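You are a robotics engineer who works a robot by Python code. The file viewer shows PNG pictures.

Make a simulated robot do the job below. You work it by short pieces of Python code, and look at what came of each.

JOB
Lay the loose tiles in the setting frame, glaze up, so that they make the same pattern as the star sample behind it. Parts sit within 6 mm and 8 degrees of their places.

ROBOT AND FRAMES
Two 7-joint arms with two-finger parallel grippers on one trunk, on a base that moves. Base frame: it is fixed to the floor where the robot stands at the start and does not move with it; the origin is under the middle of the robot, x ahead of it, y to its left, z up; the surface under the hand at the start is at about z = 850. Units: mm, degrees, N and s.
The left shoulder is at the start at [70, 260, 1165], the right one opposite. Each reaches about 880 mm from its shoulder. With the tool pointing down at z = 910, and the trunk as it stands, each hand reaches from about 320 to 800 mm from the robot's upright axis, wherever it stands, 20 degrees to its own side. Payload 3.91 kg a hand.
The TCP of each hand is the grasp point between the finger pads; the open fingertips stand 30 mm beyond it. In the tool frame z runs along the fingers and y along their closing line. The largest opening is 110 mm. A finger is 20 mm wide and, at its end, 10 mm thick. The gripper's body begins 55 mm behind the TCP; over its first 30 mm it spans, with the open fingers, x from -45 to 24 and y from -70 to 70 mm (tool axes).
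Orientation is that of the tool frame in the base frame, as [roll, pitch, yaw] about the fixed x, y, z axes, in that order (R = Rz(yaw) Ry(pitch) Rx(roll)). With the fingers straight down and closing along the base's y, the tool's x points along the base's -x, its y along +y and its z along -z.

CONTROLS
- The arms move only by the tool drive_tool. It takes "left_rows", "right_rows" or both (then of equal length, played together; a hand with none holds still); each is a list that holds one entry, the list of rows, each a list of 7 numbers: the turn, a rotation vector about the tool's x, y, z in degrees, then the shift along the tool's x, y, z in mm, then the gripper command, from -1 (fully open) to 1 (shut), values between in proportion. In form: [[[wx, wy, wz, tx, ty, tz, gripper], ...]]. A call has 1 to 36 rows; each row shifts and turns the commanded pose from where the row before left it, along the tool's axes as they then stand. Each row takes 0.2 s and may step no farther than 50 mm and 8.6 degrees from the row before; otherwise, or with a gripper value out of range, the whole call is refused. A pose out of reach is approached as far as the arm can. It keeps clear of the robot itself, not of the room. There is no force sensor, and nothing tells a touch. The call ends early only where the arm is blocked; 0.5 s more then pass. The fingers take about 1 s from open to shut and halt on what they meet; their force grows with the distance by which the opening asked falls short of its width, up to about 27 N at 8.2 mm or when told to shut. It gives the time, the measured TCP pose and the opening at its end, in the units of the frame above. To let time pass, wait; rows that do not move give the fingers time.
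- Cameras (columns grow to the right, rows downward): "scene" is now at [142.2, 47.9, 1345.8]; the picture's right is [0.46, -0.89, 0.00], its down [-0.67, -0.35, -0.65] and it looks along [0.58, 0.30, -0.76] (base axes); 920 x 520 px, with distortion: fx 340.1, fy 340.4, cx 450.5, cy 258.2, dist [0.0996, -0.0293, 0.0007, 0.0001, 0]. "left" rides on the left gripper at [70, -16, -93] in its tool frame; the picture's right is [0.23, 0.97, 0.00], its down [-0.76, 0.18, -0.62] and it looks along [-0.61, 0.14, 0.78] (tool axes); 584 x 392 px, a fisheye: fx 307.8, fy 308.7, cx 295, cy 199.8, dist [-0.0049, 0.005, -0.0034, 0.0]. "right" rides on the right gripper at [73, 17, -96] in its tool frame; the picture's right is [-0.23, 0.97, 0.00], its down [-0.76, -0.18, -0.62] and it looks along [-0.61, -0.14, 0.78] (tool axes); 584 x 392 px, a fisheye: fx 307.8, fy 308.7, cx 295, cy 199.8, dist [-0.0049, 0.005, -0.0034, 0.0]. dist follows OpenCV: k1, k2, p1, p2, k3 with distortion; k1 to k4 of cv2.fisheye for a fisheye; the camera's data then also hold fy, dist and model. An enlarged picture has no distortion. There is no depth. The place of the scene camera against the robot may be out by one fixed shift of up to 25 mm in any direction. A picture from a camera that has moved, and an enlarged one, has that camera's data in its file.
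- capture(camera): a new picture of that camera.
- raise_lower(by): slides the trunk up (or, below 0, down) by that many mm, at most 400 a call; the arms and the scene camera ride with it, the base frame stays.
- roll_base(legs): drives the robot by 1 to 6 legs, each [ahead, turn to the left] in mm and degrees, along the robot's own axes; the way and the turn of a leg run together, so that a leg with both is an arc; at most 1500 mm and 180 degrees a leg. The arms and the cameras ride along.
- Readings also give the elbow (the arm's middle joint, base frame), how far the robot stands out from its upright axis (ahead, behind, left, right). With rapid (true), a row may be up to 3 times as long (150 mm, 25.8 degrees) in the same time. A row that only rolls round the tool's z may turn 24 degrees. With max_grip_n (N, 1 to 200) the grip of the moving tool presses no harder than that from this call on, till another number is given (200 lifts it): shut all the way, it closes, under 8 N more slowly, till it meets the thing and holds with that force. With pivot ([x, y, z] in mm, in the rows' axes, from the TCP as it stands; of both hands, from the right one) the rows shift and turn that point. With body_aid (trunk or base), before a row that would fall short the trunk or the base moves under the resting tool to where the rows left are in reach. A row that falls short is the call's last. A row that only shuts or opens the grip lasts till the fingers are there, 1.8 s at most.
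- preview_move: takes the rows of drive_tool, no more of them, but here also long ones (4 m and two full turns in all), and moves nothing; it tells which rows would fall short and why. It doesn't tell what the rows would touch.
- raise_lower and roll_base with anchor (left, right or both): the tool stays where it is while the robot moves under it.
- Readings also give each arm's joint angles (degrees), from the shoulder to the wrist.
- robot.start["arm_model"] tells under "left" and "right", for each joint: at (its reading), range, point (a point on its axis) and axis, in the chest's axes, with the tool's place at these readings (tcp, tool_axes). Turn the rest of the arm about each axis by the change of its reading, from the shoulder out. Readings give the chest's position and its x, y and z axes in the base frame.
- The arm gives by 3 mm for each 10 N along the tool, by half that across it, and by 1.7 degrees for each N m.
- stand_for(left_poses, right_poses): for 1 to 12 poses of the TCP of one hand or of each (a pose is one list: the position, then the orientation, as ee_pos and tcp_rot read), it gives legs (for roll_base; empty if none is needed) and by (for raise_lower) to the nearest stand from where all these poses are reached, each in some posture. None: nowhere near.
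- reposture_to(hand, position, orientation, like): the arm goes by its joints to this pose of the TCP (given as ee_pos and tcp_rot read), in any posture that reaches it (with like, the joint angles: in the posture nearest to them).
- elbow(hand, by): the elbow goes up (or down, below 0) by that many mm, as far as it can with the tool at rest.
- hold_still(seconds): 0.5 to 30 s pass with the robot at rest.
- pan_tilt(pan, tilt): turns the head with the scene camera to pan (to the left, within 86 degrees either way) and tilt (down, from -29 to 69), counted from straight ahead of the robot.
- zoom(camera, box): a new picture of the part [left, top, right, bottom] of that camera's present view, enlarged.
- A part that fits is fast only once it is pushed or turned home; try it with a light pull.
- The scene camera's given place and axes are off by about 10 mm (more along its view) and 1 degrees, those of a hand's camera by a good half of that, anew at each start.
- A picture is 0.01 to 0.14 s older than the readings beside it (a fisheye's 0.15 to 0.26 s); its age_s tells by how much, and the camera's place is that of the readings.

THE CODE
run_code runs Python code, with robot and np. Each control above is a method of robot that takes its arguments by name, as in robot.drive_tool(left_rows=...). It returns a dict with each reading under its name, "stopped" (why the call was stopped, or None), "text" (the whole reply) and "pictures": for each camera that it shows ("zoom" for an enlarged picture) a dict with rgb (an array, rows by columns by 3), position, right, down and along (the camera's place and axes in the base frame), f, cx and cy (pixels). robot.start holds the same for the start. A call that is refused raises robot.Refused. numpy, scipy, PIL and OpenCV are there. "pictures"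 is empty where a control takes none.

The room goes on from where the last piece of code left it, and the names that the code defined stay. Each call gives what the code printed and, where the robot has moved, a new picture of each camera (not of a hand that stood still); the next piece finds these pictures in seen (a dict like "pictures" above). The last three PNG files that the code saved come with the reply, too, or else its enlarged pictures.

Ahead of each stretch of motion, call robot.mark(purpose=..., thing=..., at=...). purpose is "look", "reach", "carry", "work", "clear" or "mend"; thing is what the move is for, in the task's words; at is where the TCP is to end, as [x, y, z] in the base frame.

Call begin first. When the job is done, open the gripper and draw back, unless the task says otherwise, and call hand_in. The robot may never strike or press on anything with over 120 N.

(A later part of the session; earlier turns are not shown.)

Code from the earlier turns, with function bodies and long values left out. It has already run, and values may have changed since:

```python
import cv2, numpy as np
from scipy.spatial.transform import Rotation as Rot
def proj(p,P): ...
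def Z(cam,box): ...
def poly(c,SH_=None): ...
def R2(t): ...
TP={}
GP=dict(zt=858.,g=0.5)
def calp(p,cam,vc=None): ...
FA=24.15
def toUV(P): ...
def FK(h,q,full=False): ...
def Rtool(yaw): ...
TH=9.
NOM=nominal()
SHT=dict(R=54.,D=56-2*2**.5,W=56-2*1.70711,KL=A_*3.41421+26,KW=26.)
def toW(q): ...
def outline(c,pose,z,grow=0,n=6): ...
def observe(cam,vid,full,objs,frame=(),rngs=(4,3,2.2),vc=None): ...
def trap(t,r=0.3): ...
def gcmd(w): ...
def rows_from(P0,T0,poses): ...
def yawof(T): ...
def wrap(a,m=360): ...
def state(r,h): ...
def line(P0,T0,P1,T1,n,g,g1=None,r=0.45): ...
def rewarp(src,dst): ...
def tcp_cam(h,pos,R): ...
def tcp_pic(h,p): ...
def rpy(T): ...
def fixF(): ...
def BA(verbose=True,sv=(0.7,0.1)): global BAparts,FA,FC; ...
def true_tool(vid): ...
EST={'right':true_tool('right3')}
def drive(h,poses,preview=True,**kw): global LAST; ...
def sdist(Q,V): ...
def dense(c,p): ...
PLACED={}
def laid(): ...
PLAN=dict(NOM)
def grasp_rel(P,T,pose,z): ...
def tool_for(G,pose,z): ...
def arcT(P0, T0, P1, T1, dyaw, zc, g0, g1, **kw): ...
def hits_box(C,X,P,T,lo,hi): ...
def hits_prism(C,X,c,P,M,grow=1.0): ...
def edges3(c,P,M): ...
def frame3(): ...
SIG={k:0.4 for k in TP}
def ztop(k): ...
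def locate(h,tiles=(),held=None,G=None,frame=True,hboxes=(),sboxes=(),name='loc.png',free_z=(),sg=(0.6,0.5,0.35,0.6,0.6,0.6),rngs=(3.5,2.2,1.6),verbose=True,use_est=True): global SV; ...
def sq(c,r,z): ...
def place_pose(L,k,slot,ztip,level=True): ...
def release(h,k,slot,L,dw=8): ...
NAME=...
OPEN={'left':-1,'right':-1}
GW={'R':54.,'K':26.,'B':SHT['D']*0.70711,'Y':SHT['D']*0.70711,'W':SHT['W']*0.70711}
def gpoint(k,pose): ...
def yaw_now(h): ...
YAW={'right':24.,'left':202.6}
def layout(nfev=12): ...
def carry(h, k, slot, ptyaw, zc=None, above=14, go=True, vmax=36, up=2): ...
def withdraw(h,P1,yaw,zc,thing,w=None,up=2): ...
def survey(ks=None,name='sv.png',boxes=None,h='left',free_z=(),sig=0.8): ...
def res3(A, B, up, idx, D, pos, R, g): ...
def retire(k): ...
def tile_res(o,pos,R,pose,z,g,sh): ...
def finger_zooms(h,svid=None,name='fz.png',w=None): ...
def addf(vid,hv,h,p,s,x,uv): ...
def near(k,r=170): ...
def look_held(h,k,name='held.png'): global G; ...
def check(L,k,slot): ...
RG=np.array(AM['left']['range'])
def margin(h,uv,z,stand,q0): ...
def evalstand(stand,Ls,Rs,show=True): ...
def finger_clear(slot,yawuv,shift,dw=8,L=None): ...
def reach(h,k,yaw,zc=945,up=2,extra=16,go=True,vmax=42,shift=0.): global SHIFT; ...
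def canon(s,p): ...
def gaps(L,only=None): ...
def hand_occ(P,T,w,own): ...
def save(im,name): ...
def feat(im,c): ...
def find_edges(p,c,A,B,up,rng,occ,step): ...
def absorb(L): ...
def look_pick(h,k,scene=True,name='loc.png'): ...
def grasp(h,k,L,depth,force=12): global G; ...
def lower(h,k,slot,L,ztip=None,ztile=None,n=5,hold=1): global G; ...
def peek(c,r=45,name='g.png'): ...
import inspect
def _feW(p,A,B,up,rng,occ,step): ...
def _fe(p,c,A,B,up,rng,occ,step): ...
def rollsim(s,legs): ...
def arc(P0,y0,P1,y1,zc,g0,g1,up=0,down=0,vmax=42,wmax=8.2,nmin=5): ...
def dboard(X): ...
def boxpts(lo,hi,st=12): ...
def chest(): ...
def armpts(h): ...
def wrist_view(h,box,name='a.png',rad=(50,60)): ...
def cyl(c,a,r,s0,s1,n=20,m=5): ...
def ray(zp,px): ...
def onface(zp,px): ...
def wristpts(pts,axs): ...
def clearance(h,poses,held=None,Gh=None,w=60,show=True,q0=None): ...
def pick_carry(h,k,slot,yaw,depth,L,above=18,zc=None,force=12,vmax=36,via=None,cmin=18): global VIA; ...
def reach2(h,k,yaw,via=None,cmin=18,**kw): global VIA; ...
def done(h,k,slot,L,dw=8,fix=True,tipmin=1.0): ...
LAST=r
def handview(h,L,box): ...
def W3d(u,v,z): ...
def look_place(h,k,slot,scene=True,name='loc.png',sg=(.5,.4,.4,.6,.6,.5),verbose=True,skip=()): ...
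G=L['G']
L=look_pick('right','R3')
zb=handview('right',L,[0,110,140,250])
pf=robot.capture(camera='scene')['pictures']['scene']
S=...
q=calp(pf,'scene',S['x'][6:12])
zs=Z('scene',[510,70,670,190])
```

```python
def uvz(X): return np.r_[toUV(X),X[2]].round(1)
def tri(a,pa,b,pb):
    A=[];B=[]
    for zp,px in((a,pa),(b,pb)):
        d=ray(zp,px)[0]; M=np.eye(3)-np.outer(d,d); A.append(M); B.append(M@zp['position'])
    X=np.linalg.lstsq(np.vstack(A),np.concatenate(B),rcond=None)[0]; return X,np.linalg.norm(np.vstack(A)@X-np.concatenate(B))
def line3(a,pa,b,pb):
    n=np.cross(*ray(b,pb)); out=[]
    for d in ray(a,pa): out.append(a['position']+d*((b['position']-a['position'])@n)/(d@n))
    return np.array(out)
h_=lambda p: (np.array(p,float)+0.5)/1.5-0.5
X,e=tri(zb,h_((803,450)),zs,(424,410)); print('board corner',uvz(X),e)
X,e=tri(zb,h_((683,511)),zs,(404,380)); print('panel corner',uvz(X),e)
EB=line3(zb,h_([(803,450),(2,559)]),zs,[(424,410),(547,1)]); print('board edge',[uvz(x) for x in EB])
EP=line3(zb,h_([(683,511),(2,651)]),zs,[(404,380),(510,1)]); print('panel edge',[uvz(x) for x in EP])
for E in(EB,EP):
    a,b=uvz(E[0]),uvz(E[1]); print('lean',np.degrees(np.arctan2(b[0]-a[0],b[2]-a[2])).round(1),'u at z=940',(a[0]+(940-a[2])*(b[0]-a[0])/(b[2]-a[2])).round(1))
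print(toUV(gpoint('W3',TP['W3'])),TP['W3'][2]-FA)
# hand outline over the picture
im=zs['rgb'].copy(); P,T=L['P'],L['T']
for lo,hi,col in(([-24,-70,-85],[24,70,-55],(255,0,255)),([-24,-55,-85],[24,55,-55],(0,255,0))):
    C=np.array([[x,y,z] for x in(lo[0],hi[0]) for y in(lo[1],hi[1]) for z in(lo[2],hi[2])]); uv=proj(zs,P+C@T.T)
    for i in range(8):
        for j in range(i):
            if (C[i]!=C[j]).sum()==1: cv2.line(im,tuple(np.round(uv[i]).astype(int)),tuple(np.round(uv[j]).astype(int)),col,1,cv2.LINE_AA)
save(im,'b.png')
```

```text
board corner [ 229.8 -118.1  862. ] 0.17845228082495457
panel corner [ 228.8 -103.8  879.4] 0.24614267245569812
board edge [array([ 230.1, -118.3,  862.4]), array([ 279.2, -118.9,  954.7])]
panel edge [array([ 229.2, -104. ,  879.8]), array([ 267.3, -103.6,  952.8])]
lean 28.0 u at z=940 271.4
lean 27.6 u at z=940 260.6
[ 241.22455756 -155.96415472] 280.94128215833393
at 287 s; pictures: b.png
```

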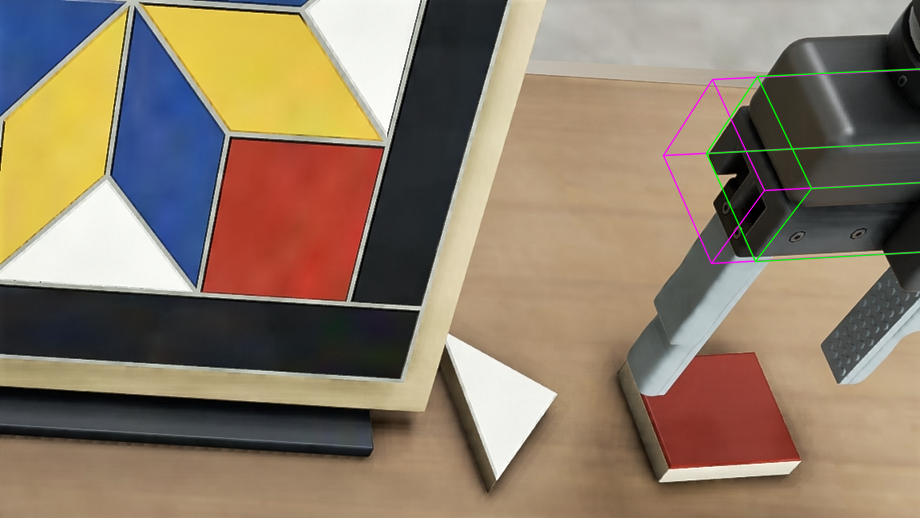

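```python
zf_=handview('right',L,[345,110,485,250]); im=cv2.resize(zf_['rgb'],None,fx=2,fy=2,interpolation=cv2.INTER_CUBIC); P,T=L['P'],L['T']; w=LAST['right_width']
def pp(zp,X,s=2): return tuple(np.round((proj(zp,(P+T@np.array(X,float))[None])[0]+0.5)*s-0.5).astype(int))
for t in(0,5,10,15,20):
    cv2.line(im,pp(zf_,[10,w/2+t,30]),pp(zf_,[10,w/2+t,-50]),(0,255,0) if t%10==0 else (255,255,0),1,cv2.LINE_AA)
for z in range(30,-51,-10):
    cv2.line(im,pp(zf_,[10,w/2,z]),pp(zf_,[10,w/2+20,z]),(255,0,255),1,cv2.LINE_AA); cv2.putText(im,str(30-z),pp(zf_,[10,w/2+21,z]),0,0.6,(255,0,0),2)
save(im,'a.png')
zs2=Z('scene',[615,105,675,175]); zs2.update({k:q[k] for k in('position','right','down','along')}); im=cv2.resize(zs2['rgb'],None,fx=2,fy=2,interpolation=cv2.INTER_CUBIC)
for t in(0,10,15):
    for x in(-10,10): cv2.line(im,pp(zs2,[x,-w/2-t,30]),pp(zs2,[x,-w/2-t,-50]),(0,255,0) if t%10==0 else (255,255,0),1,cv2.LINE_AA)
for z in range(30,-51,-10):
    cv2.line(im,pp(zs2,[-10,-w/2,z]),pp(zs2,[-10,-w/2-15,z]),(255,0,255),1,cv2.LINE_AA); cv2.putText(im,str(30-z),pp(zs2,[-10,-w/2+3,z]),0,0.6,(255,0,0),2)
save(im,'b.png')
```

```text
at 287 s; pictures: a.png, b.png
```

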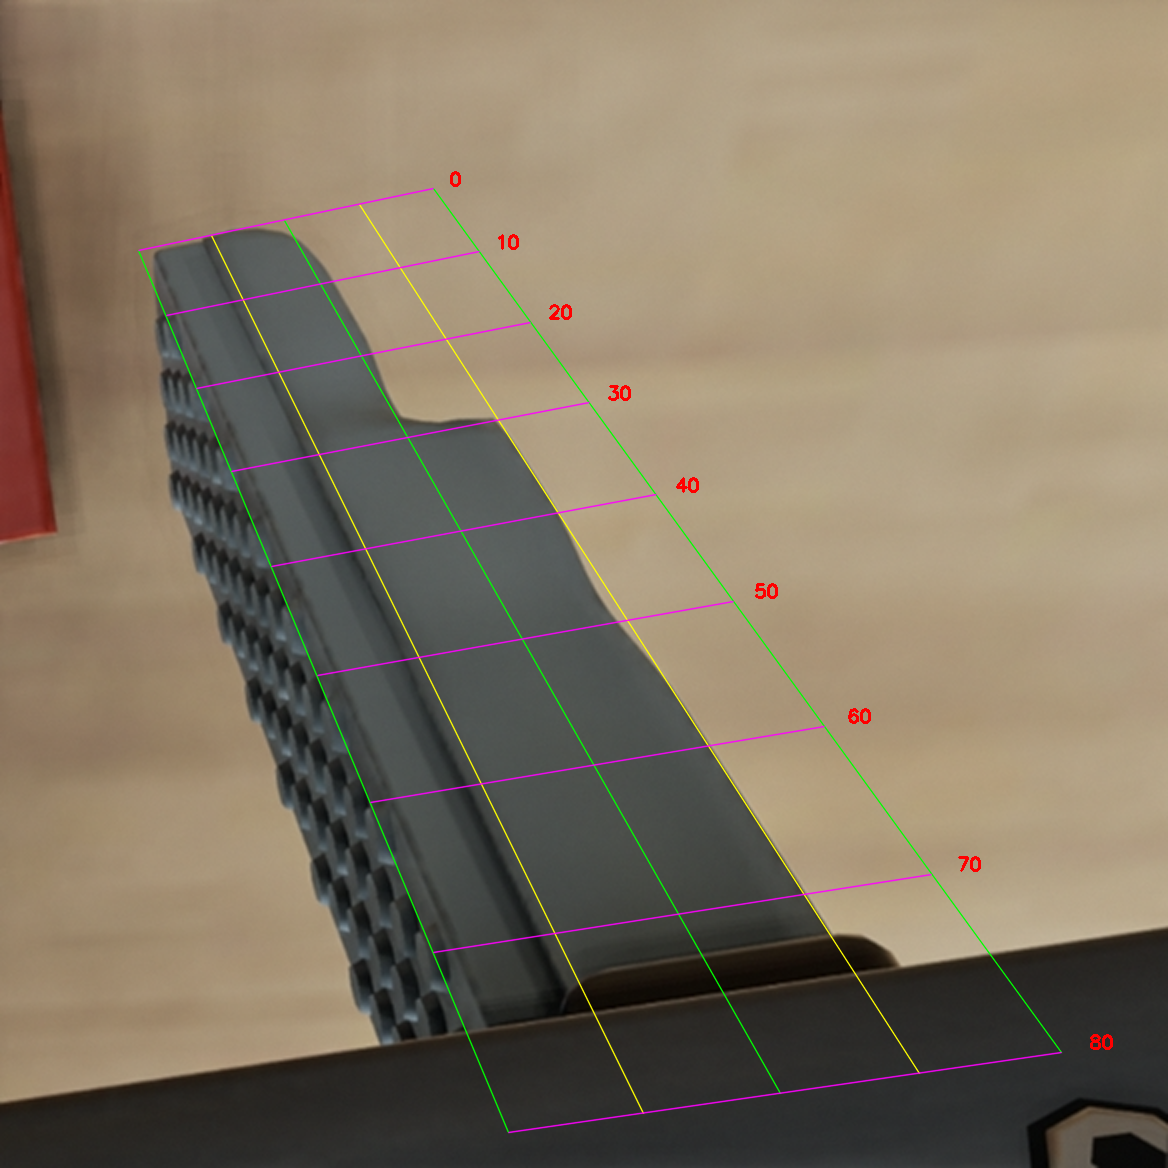

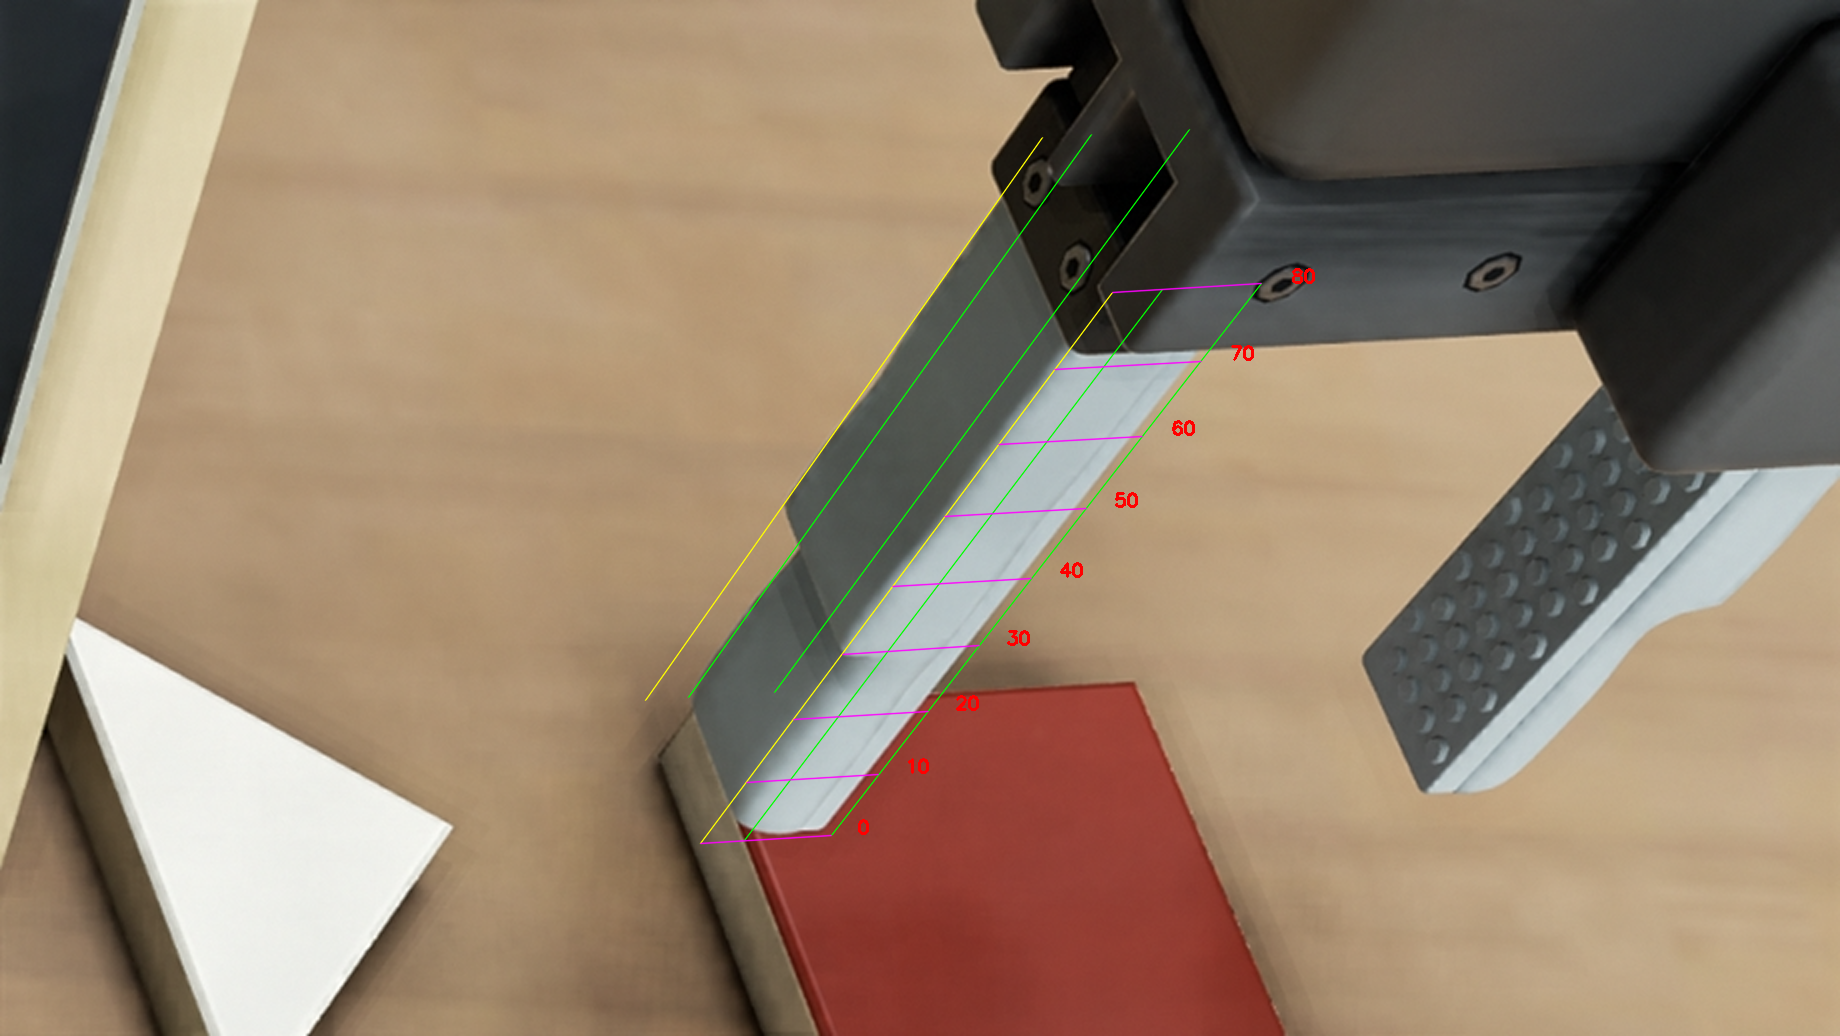

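```python
TP['W3']=L['tiles']['W3'][0]; LB=L
L=pick_carry('right','R3','R@315',24,4.5,L,zc=930,via=(100,-230),cmin=24)
```

```text
8 rows; right pos [781.4  48.6 883.9] rot [-180.0, 0.1, 32.7] w 54.0 q [103.0, 18.2, -121.5, 79.7, -65.1, 17.0, -48.3] t 289.8 stopped None err [ 1.1  1.4 -1.1] [-0.05  0.08 -0.07]
width 54.0 expected 54.0 joints z 886.5
held d [-0.57  0.12 -0.48 -0.07 -0.07  0.01] depth 4.98 edges 4
clearance to the board {'fingers': (70, 3), 'body': (43, 0), 'camera': (85, 6), 'tile': (81, 5), 'j5': (133, 0), 'j6': (101, 0), 'j7': (87, 0), 'forearm': (169, 0)} joint margin 15 q end [ 107.    9. -109.  123.  -68.    5.   11.]
15 rows; right pos [554.8 130.8 914.9] rot [-180.0, -0.1, 24.7] w 54.0 q [105.1, 9.8, -107.3, 122.8, -69.8, 4.6, 9.5] t 292.9 stopped None err [2.1 1.  0.6] [-0.05 -0.06  0.26]
tool [553.47 129.39 914.4 ] [179.91  -0.23  24.77] vs est [ 0.74 -0.44  0.11] [-0.07 -0.22  0.34] sd [0.11 0.11 0.14 0.05 0.06 0.04]
scene d [ 0.02  0.44  0.37  0.06 -0.01 -0.01]
held d [-0.12 -0.09  0.24  0.33 -0.09  0.09] sd [0.08 0.05 0.13 0.24 0.22 0.1 ] uv [ 68.39 -68.67] ang 0.54 bottom above floor 17.87 tilt [-0.07 -0.17] depth 4.74
{'K4': ([0.1, 0.07, -0.0, -0.01], 0.13), 'R4': ([0.04, 0.1, 0.12, 0.02], 0.13), 'K2': ([-0.09, 0.21, 0.06, -0.18], 0.13), 'K3': ([-0.02, 0.04, -0.01, -0.0], 0.15), 'B4': ([0.03, 0.08, -0.1, 0.0], 0.15), 'Y2': ([-0.0, -0.0, 0.0, 0.0], 0.25), 'B3': ([0.01, 0.01, 0.07, 0.0], 0.24), 'Y3': ([0.05, -0.01, -0.04, 0.01], 0.14), 'R2': ([0.02, 0.01, -0.03, 0.03], 0.12), 'W4': ([-0.01, 0.02, 0.0, 0.0], 0.17), 'W2': ([-0.18, -0.21, -0.0, 0.05], 0.23), 'K1': ([0.02, -0.0, -0.06, 0.02], 0.17), 'Y1': ([0.06, -0.28, 0.11, -0.15], 0.16), 'R1': ([-0.17, -0.07, -0.02, 0.29], 0.1), 'W1': ([-0.02, -0.32, -0.02, 0.04], 0.13), 'B2': ([0.03, -0.05, 0.13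, 0.18], 0.11), 'B1': ([-0.13, 0.12, -0.0, -0.03], 0.17), 'Y4': ([0.19, 0.11, 0.23, -0.02], 0.18)}
edges [('r', 'W2', 2, 0.62), ('r', 'K1', 2, 0.14), ('r', 'W1', 2, 0.23), ('r', 'B1', 1, 0.04), ('r', 'Y4', 1, 0.06), ('r', 'R3', 4, 0.26), ('r', 'K4', 1, 0.02), ('r', 'K1', 2, 0.12), ('r', 'W1', 2, 0.18), ('r', 'Y4', 1, 0.05), ('r', 'R3', 3, 0.02), ('r', 'K4', 2, 0.05), ('r', 'R3', 1, 0.02), ('r', 'F', 1, 0.43), ('r', 'K2', 1, 0.1), ('r', 'K1', 2, 0.12), ('r', 'Y1', 2, 0.09), ('r', 'R1', 4, 0.23), ('r', 'W1', 3, 0.24), ('r', 'B2', 3, 0.16), ('r', 'Y4', 1, 0.11), ('r', 'R3', 2, 0.02), ('r', 'F', 1, 0.19), ('r', 'K2', 2, 0.17), ('r', 'K1', 2, 0.08), ('r', 'Y1', 3, 0.3), ('r', 'R1', 4, 0.25), ('r', 'W1', 2, 0.24), ('r', 'B2', 3, 0.17), ('r', 'F', 1, 0.24), ('s', 'K2', 2, 0.14), ('s', 'K3', 1, 0.02), ('s', 'B4', 1, 0.05), ('s', 'B3', 1, 0.03), ('s', 'Y3', 3, 0.14), ('s', 'R2', 4, 0.4), ('s', 'W4', 2, 0.17), ('s', 'F', 2, 0.45), ('s', 'K2', 1, 0.59), ('s', 'K1', 1, 0.08), ('s', 'Y1', 1, 0.13), ('s', 'R1', 4, 0.59), ('s', 'W1', 2, 0.16), ('s', 'B2', 2, 0.24), ('s', 'F', 2, 0.27), ('s', 'K4', 1, 0.02), ('s', 'R4', 4, 0.39), ('s', 'K3', 2, 0.07), ('s', 'B4', 3, 0.08), ('s', 'Y3', 2, 0.12), ('s', 'W4', 3, 0.23), ('s', 'F', 2, 0.53), ('s', 'K4', 1, 0.02), ('s', 'K1', 1, 0.08), ('s', 'W1', 2, 0.31), ('s', 'B2', 1, 0.06), ('s', 'B1', 2, 0.16), ('s', 'Y4', 4, 0.23), ('s', 'R3', 3, 0.19), ('s', 'F', 2, 0.4)]
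off plan [ 0.45 -0.68  0.25] gaps {'B@292': 2.5, 'Y@337': 4.4, 'K@0': 1.2, 'K@270': 1.8, 'W@0': 4.2, 'W@270': 3.8} tip over tile tops 13.14 underside 17.87
at 293 s; pictures: scene, right, loc.png
```

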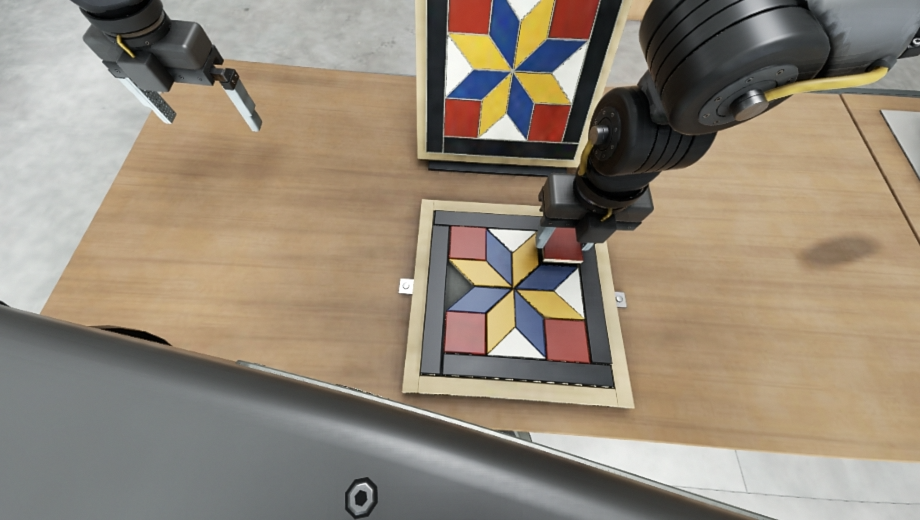

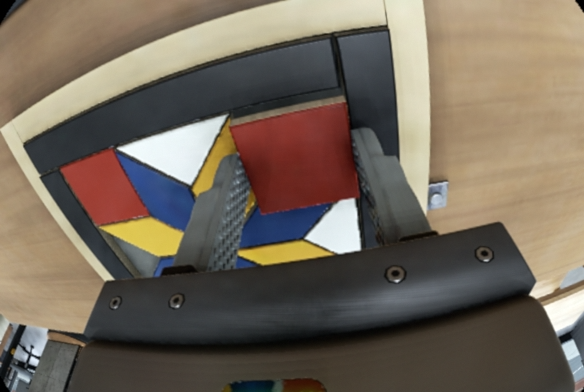

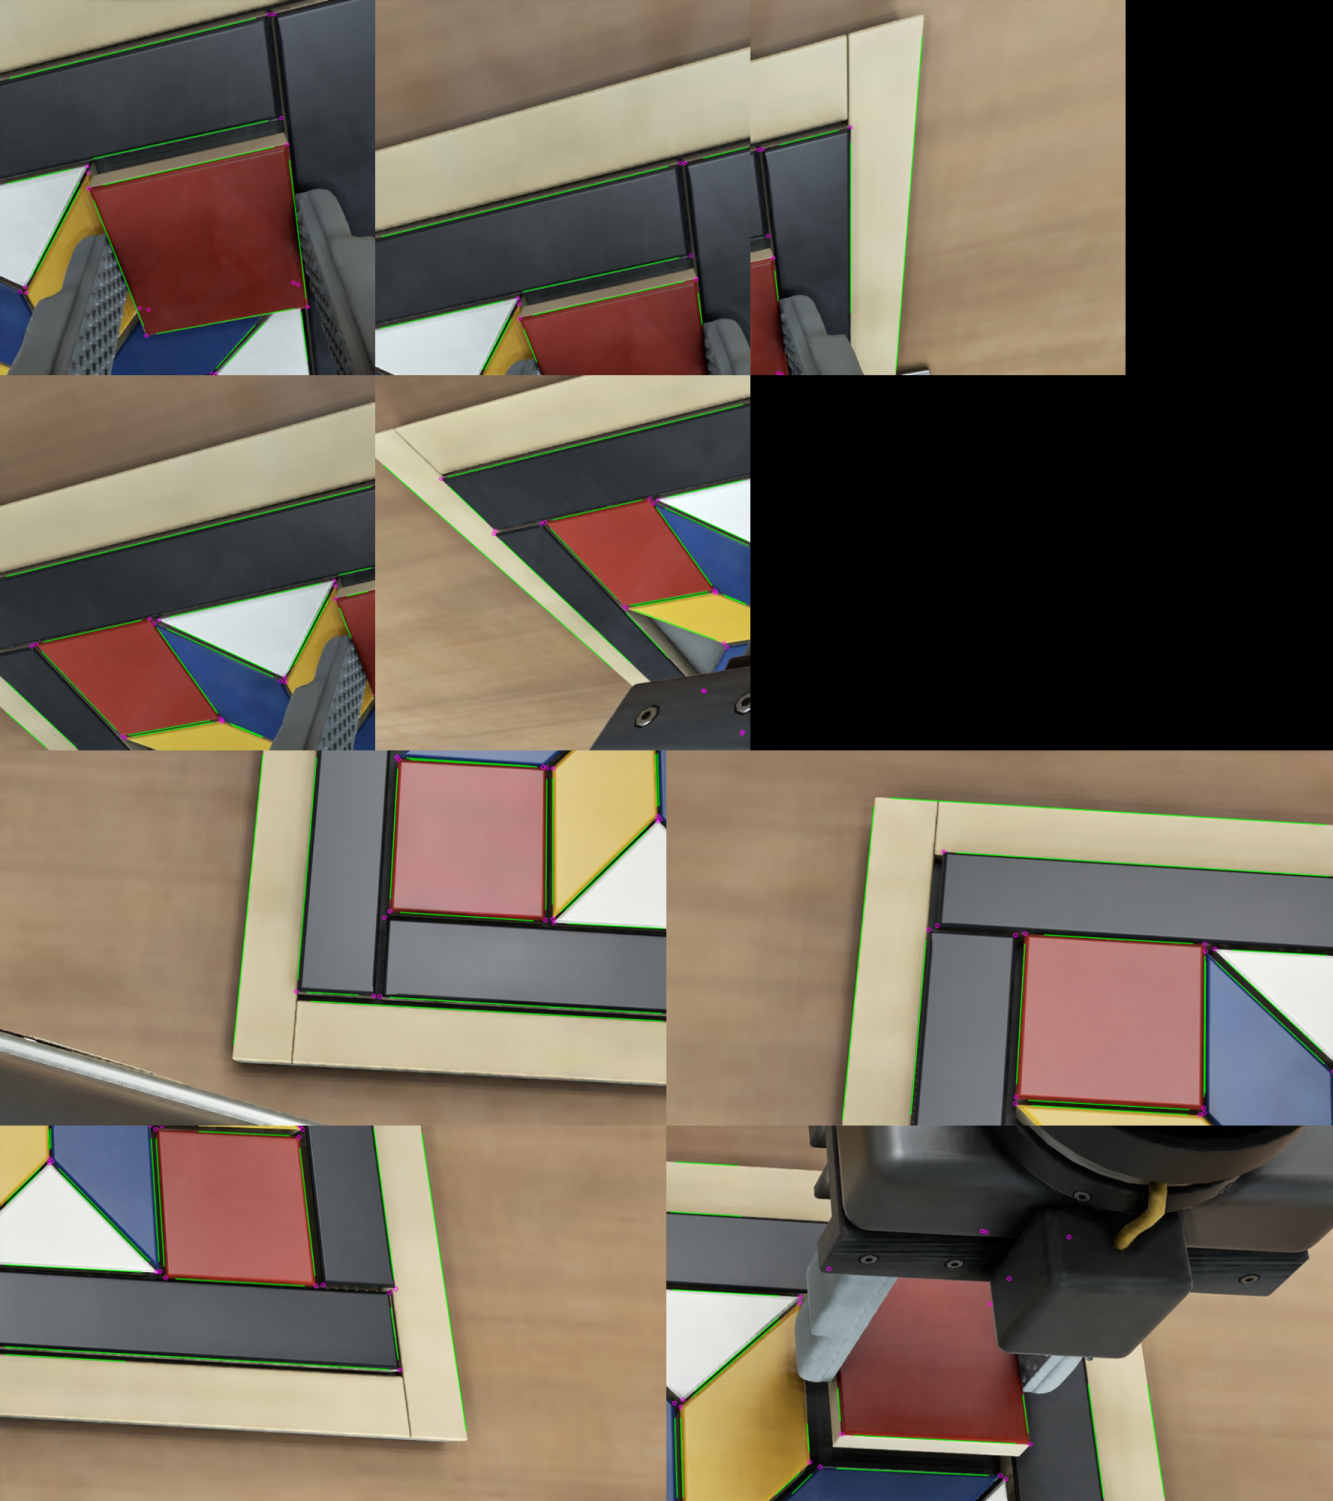

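```python
absorb(L); layout(); print(PLAN['R@315'],NOM['R@315']); check(L,'R3','R@315')
lower('right','R3','R@315',L,ztip=GP['zf']+TH+1.5)
L=look_place('right','R3','R@315',sg=(.3,.2,.3,.5,.5,.3),scene=False,verbose=False); e,g=check(L,'R3','R@315'); print(L['x'][12:18].round(2))
```

```text
[ 67.8544888  -67.5741535    0.26729798] [ 67.59816 -67.59816   0.     ]
off plan [ 0.54 -1.1   0.27] gaps {'B@292': 2.5, 'Y@337': 4.4, 'K@0': 1.2, 'K@270': 1.8, 'W@0': 4.2, 'W@270': 3.8} tip over tile tops 13.14 underside 17.87
6 rows; right pos [553.  131.4 902.2] rot [179.9, -0.2, 24.3] w 54.0 q [104.3, 9.3, -108.6, 122.6, -68.9, 3.2, 10.0] t 294.2 stopped None err [ 0.4  1.2 -0.6] [-0.02 -0.1  -0.21]
off plan [ 0.24  0.39 -0.17] gaps {'B@292': 2.2, 'Y@337': 2.9, 'K@0': 1.7, 'K@270': 3.7, 'W@0': 3.2, 'W@270': 3.7} tip over tile tops 1.36 underside 6.33
[ 0.02  0.07 -0.24 -0.13 -0.33 -0.04]
at 294 s; pictures: scene, right, loc.png
```

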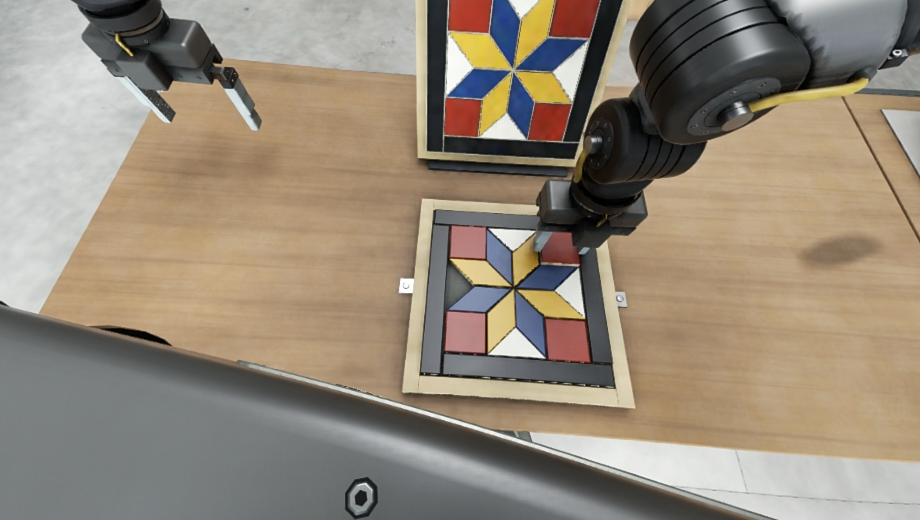

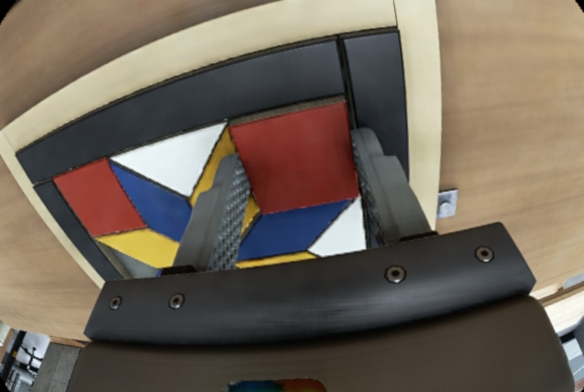

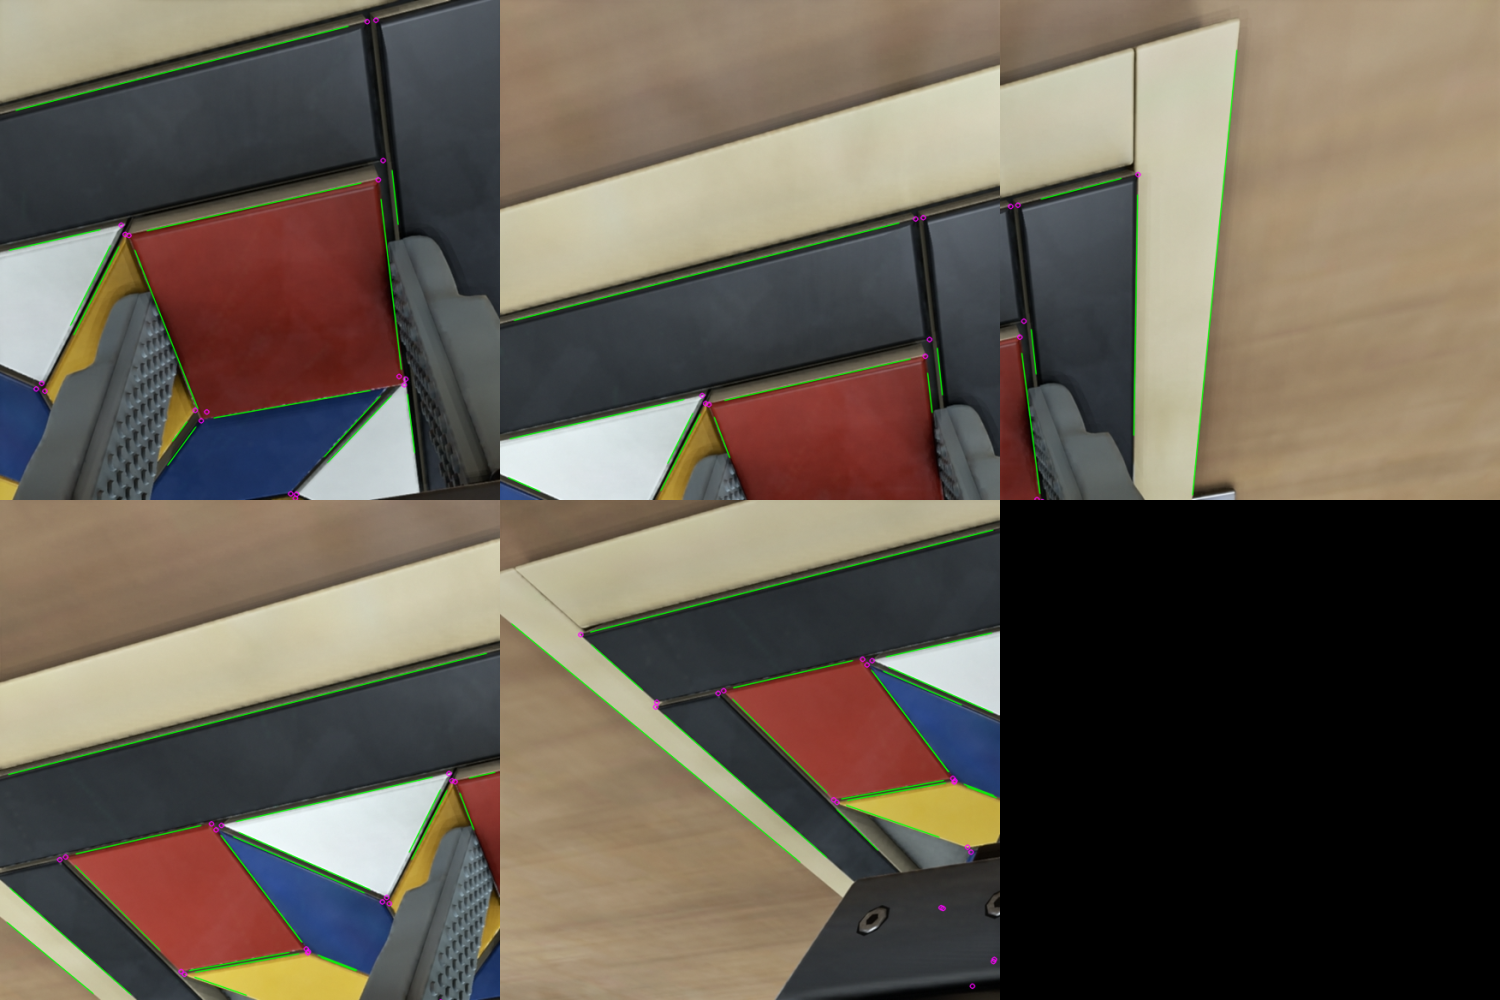

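```python
done('right','R3','R@315',L,fix=False,tipmin=1.3)
al=np.radians(27.9); e_up=np.array([np.sin(al),np.cos(al)]); e_n=np.array([np.cos(al),-np.sin(al)])
def dfine(X):
    uv=toUV(X); Q=np.c_[uv[:,0]-230,X[:,2]-862]; Y=np.c_[Q@e_up,Q@e_n,uv[:,1]]; ds=[]
    for lo,hi in(([0,0,-118.7],[330,13,160]),([14,-9.6,-104],[266,0,146])): ds.append(np.linalg.norm(np.maximum(np.maximum(lo-Y,Y-hi),0),axis=1))
    Z_=np.c_[uv,X[:,2]]; ds.append(np.linalg.norm(np.maximum(np.maximum([205,-101,840]-Z_,Z_-[430,143,860]),0),axis=1))
    return np.min(ds,0)
def handparts(w):
    return {'tip':boxpts([-10,-w/2-10.7,2],[10,-w/2,30],2),'finger':boxpts([-10,-w/2-15.3,-55],[10,-w/2,2],2),'slide':boxpts([-12,-w/2-17,-57],[12,-w/2,-41],3),'body':boxpts([-25,-56,-100],[25,56,-54],3),'camera':boxpts([20,-9,-145],[106,42,-83],6)}
def w3pose(p,tilt,shift,gap,w,depth):
    yaw=p[2]+90-360*round((p[2]+90)/360); T=Rtool(yaw)@Rot.from_euler('y',tilt,degrees=True).as_matrix(); T0=Rtool(yaw)
    tip=np.r_[gpoint('W3',p),GP['zt']-depth]+shift*T0[:,0]+(w/2-GW['W']/2-gap)*T0[:,1]
    return tip-30*T[:,2],T
for tilt in(0,4,6,8):
    for shift in(0,-3):
        P,T=w3pose(TP['W3'],tilt,shift,2.5,47,4.6); hp=handparts(47)
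        print(tilt,shift,(T[:2,2]@R2(FA)).round(2),{n:round(float(min(dfine(P+[0,0,dz]+X@T.T).min() for dz in(0,3,6,10,15,26))),1) for n,X in hp.items()})
    Gt=grasp_rel(P,T,TP['W3'],GP['zt']); tp=toW(PLAN['W@90']); tp[2]=TP['W3'][2]+wrap(tp[2]-TP['W3'][2]); P1,T1=tool_for(Gt,tp,GP['zf']+TH+18)
    poses=line(*EST['right'],P1+[0,0,20],T1,8,1.0)+[(P1,T1,1.),(P1-[0,0,12],T1,1.)]; clearance('right',poses)
    print(robot.preview_move(right_rows=[rows_from(*EST['right'],poses)])['text'][:300])
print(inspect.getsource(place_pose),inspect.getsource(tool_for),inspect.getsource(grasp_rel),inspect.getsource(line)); print(RG)
```

```text
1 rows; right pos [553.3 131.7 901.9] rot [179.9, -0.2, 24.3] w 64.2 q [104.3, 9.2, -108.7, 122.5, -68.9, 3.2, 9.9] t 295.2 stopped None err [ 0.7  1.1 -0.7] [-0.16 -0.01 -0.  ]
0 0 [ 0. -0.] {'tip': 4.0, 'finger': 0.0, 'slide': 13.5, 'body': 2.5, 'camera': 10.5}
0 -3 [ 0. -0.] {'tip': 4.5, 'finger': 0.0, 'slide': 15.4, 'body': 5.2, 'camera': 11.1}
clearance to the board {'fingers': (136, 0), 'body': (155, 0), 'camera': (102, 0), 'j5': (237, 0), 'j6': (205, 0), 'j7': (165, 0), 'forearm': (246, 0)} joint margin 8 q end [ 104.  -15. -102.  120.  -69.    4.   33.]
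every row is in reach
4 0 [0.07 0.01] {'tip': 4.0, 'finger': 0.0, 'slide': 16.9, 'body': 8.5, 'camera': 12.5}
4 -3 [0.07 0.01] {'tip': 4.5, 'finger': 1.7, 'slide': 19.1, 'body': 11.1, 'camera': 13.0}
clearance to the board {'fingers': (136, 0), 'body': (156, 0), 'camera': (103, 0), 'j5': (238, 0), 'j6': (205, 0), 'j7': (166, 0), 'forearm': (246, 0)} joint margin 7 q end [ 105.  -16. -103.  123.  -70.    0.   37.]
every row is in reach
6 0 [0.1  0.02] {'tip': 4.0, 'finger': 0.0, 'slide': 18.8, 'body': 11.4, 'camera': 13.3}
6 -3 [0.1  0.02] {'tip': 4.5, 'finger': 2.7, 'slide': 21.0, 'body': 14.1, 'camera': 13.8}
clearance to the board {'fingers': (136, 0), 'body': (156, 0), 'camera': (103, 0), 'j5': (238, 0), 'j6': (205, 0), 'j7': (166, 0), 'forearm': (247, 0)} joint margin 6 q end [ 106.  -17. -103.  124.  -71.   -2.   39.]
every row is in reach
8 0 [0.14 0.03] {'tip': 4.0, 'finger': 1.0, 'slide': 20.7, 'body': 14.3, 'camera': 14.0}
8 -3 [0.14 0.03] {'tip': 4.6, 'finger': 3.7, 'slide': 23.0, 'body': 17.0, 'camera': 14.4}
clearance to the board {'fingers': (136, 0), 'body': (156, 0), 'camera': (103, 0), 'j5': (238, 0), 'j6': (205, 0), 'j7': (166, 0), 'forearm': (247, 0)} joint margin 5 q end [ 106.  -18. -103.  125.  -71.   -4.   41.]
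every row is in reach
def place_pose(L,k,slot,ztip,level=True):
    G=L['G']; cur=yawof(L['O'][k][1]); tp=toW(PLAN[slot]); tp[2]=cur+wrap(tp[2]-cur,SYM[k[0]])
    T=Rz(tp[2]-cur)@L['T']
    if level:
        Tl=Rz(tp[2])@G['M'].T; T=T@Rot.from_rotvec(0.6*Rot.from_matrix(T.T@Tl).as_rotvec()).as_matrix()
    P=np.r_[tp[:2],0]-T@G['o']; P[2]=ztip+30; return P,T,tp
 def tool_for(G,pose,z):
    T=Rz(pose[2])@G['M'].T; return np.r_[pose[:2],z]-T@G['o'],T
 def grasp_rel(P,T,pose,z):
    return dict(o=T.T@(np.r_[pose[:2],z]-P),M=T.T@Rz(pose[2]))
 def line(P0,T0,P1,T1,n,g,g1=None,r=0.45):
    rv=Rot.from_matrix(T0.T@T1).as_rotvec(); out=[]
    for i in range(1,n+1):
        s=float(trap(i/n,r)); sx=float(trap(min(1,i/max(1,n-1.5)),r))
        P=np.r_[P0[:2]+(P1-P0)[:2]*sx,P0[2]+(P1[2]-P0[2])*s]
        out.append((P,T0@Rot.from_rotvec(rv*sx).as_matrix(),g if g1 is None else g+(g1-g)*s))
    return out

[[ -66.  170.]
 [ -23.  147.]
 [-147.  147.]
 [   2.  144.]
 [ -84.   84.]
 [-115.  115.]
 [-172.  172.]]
at 295 s; pictures: scene, right
```

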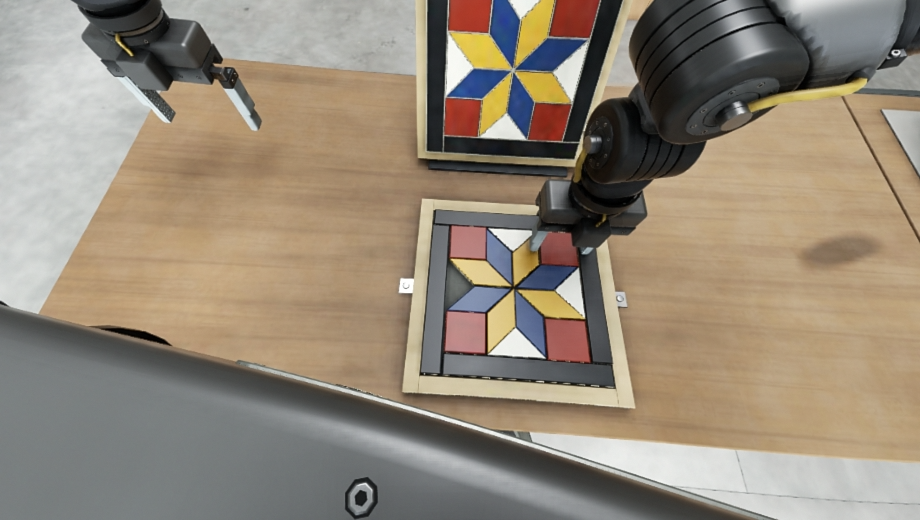

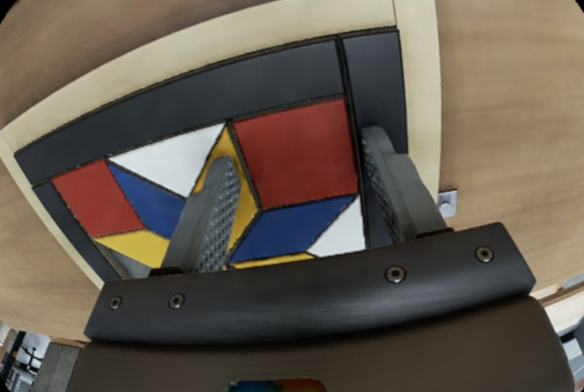

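```python
TILT,SH,GAP,WO,DEP=8,-3,2.5,48,4.5
Pg,Tg=w3pose(TP['W3'],TILT,SH,GAP,WO,DEP); yawg=yawof(Tg); T0=Rtool(yawg); Ph=Pg-26*Tg[:,2]-5*T0[:,0]+1.5*T0[:,1]
VIA=(75,-195); y0=yaw_now('right')
poses=arcT(*EST['right'],Ph,Tg,yawg-y0,930,OPEN['right'],gcmd(WO),up=2,down=0,vmax=32); VIA=None
poses=[(Q,U,OPEN['right'] if i<2 else gg) for i,(Q,U,gg) in enumerate(poses)]; poses.append(poses[-1])
hp=handparts(WO); hp['camera']=boxpts([20,-9,-145],[106,42,-83],8)
cl=np.array([[dfine(P+X@T.T).min() for X in hp.values()] for P,T,g in poses]); print(list(hp)); print(np.c_[[np.r_[toUV(P),P[2]] for P,T,g in poses],cl].round(0))
assert cl.min()>7 and cl[:,3:].min()>15
robot.mark(purpose='reach',thing=NAME['W'],at=[float(x) for x in Pg])
drive('right',poses); YAW['right']=yawg; OPEN['right']=gcmd(WO)
SIG['W3']=0.25
L=locate('right',tiles=['W3'],frame=True,hboxes=[outline('W',TP['W3'],GP['zt'],16),sq((110,-110),45,868)],sboxes=[outline('W',TP['W3'],GP['zt'],25,30),sq((100,100),55,865),sq((100,-100),55,865)])
print('z: fit',L['P'][2].round(1),'reading',LAST['right_ee_pos'][2],'joints',round(FK('right',LAST['right_joint angles'])[0][2]+1169.5+2.9,1))
```

```text
['tip', 'finger', 'slide', 'body', 'camera']
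[[  69.  -67.  904.  127.  133.  151.  149.   99.]
 [  69.  -67.  912.  128.  136.  156.  154.  103.]
 [  69.  -70.  921.  129.  139.  162.  161.  108.]
 [  70.  -85.  928.  130.  142.  166.  166.  112.]
 [  78. -113.  930.  124.  137.  163.  164.  109.]
 [  94. -140.  930.  110.  125.  153.  152.  100.]
 [ 119. -159.  930.   90.  107.  137.  133.   86.]
 [ 149. -168.  930.   70.   90.  114.  110.   69.]
 [ 180. -169.  928.   53.   66.   88.   83.   47.]
 [ 209. -166.  920.   28.   40.   60.   56.   25.]
 [ 224. -164.  912.   12.   25.   44.   40.   19.]
 [ 227. -163.  910.   10.   23.   41.   37.   18.]
 [ 227. -163.  910.   10.   23.   41.   37.   18.]]
13 rows; right pos [737.9 108.2 909.7] rot [-180.0, -7.8, 34.9] w 48.3 q [104.2, 17.7, -114.2, 93.9, -64.7, 6.0, -36.0] t 298.0 stopped None err [ 1.7  0.5 -0.7] [-0.11  0.16 -0.15]
Traceback (most recent call last):
  File "code133", line 12, in <module>
    L=locate('right',tiles=['W3'],frame=True,hboxes=[outline('W',TP['W3'],GP['zt'],16),sq((110,-110),45,868)],sboxes=[outline('W',TP['W3'],GP['zt'],25,30),sq((100,100),55,865),sq((100,-100),55,865)])
                                                     ~~~~~~~^^^^^^^^^^^^^^^^^^^^^^^^^^
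  File "code18", line 12, in outline
    V=wpoly(c,pose); m=V.mean(0); V=V+(V-m)/np.linalg.norm(V-m,axis=1)[:,None]*grow
  File "code5", line 19, in wpoly
    def wpoly(c,pose,SH_=None): return poly(c,SH_)@R2(pose[2]).T+np.asarray(pose[:2])
                                       ~~~~^^^^^^^
  File "code5", line 16, in poly
    if c=='W': a=s['W']; h=a/np.sqrt(2); r=a*(1-1/np.sqrt(2)); return np.array([[h-r,0],[-r,h],[-r,-h]])  # origin=incentre, +x to right-angle corner
                 ~^^^^^
TypeError: 'int' object is not subscriptable
at 298 s; pictures: scene, right
```

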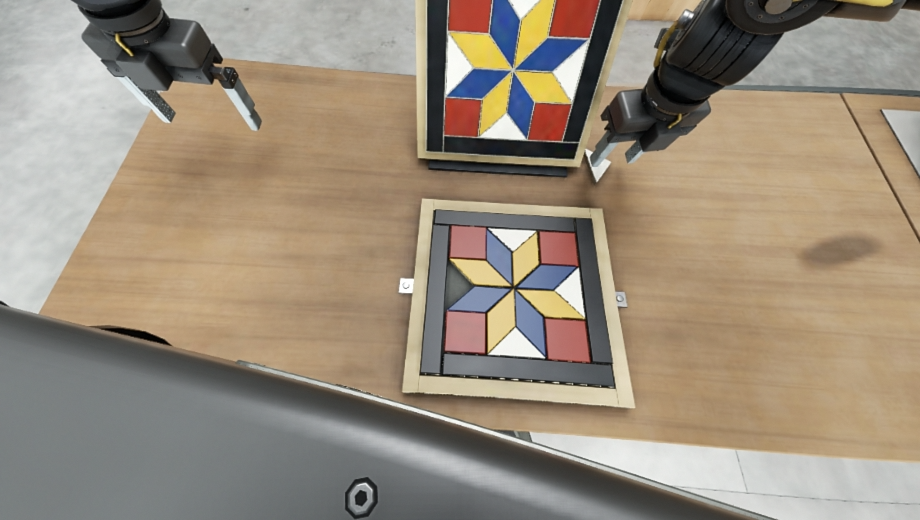

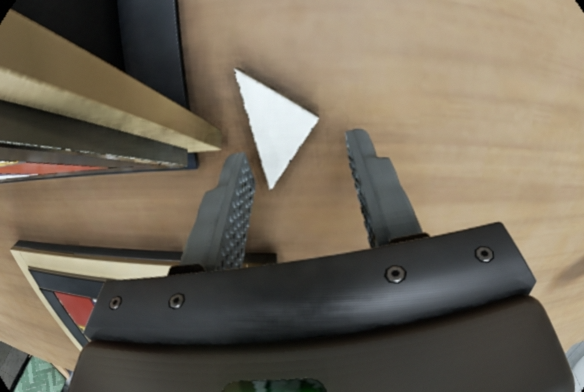

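```python
SHF=-3
b_=0.08; SH=dict(R=54+2*b_,D=SHT['D']+2*b_*1.414,W=SHT['W']+b_*3.414,KL=SHT['KL']+2*b_,KW=26+2*b_); print(poly('W'))
SIG['W3']=0.25
def look_w3(name='loc.png'):
    L=locate('right',tiles=['W3'],frame=True,hboxes=[outline('W',TP['W3'],GP['zt'],22),sq((110,-90),45,868)],sboxes=[outline('W',TP['W3'],GP['zt'],25,30),sq((100,100),55,865),sq((100,-100),55,865)],name=name)
    P,T=L['P'],L['T']; w=LAST['right_width']; p=L['tiles']['W3'][0]; T0=Rtool(p[2]+90); d=(P+30*T[:,2]-np.r_[gpoint('W3',p),GP['zt']])@T0
    print('z: fit',P[2].round(1),'reading',LAST['right_ee_pos'][2],'joints',round(FK('right',LAST['right_joint angles'])[0][2]+1169.5+2.9,1))
    print('tip centre from the tile (along, right, down)',d.round(2),'gap at the long side',round(w/2-d[1]-GW['W']/2,2),'at the apex',round(w/2+d[1]-GW['W']/2,2),{n:round(float(dfine(P+X@T.T).min()),1) for n,X in handparts(w).items()})
    im=L['views'][0][1]['rgb'].copy(); zp=L['views'][0][1]
    for z in range(862,900,4):
        uv=proj(zp,W3d(230+(z-862)*np.tan(al),-118.3,z)[None])[0]; cv2.circle(im,tuple(np.round(uv).astype(int)),2,(255,0,255),-1)
    save(im,'a.png'); return L
L=look_w3()
```

```text
[[ 21.89487327   0.        ]
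 [-15.48201336  37.37688664]
 [-15.48201336 -37.37688664]]
tool [736.27 106.99 908.82] [-179.99   -7.52   34.85] vs est [ 0.12 -0.71 -1.6 ] [-0.27  0.4  -0.21] sd [0.36 0.28 0.73 0.1  0.1  0.1 ]
scene d [-0.12 -0.03  0.61  0.01 -0.03 -0.03]
{'W3': ([0.11, -0.13, -0.01, 0.04], 0.22)}
edges [('r', 'W3', 3, 0.22), ('s', 'W3', 3, 0.31), ('s', 'F', 2, 0.18), ('s', 'F', 2, 0.39)]
z: fit 908.8 reading 909.7 joints 909.4
tip centre from the tile (along, right, down) [-12.19   4.9  -19.62] gap at the long side 0.66 at the apex 10.46 {'tip': 9.8, 'finger': 22.7, 'slide': 40.4, 'body': 35.5, 'camera': 18.8}
at 298 s; pictures: loc.png, a.png
```

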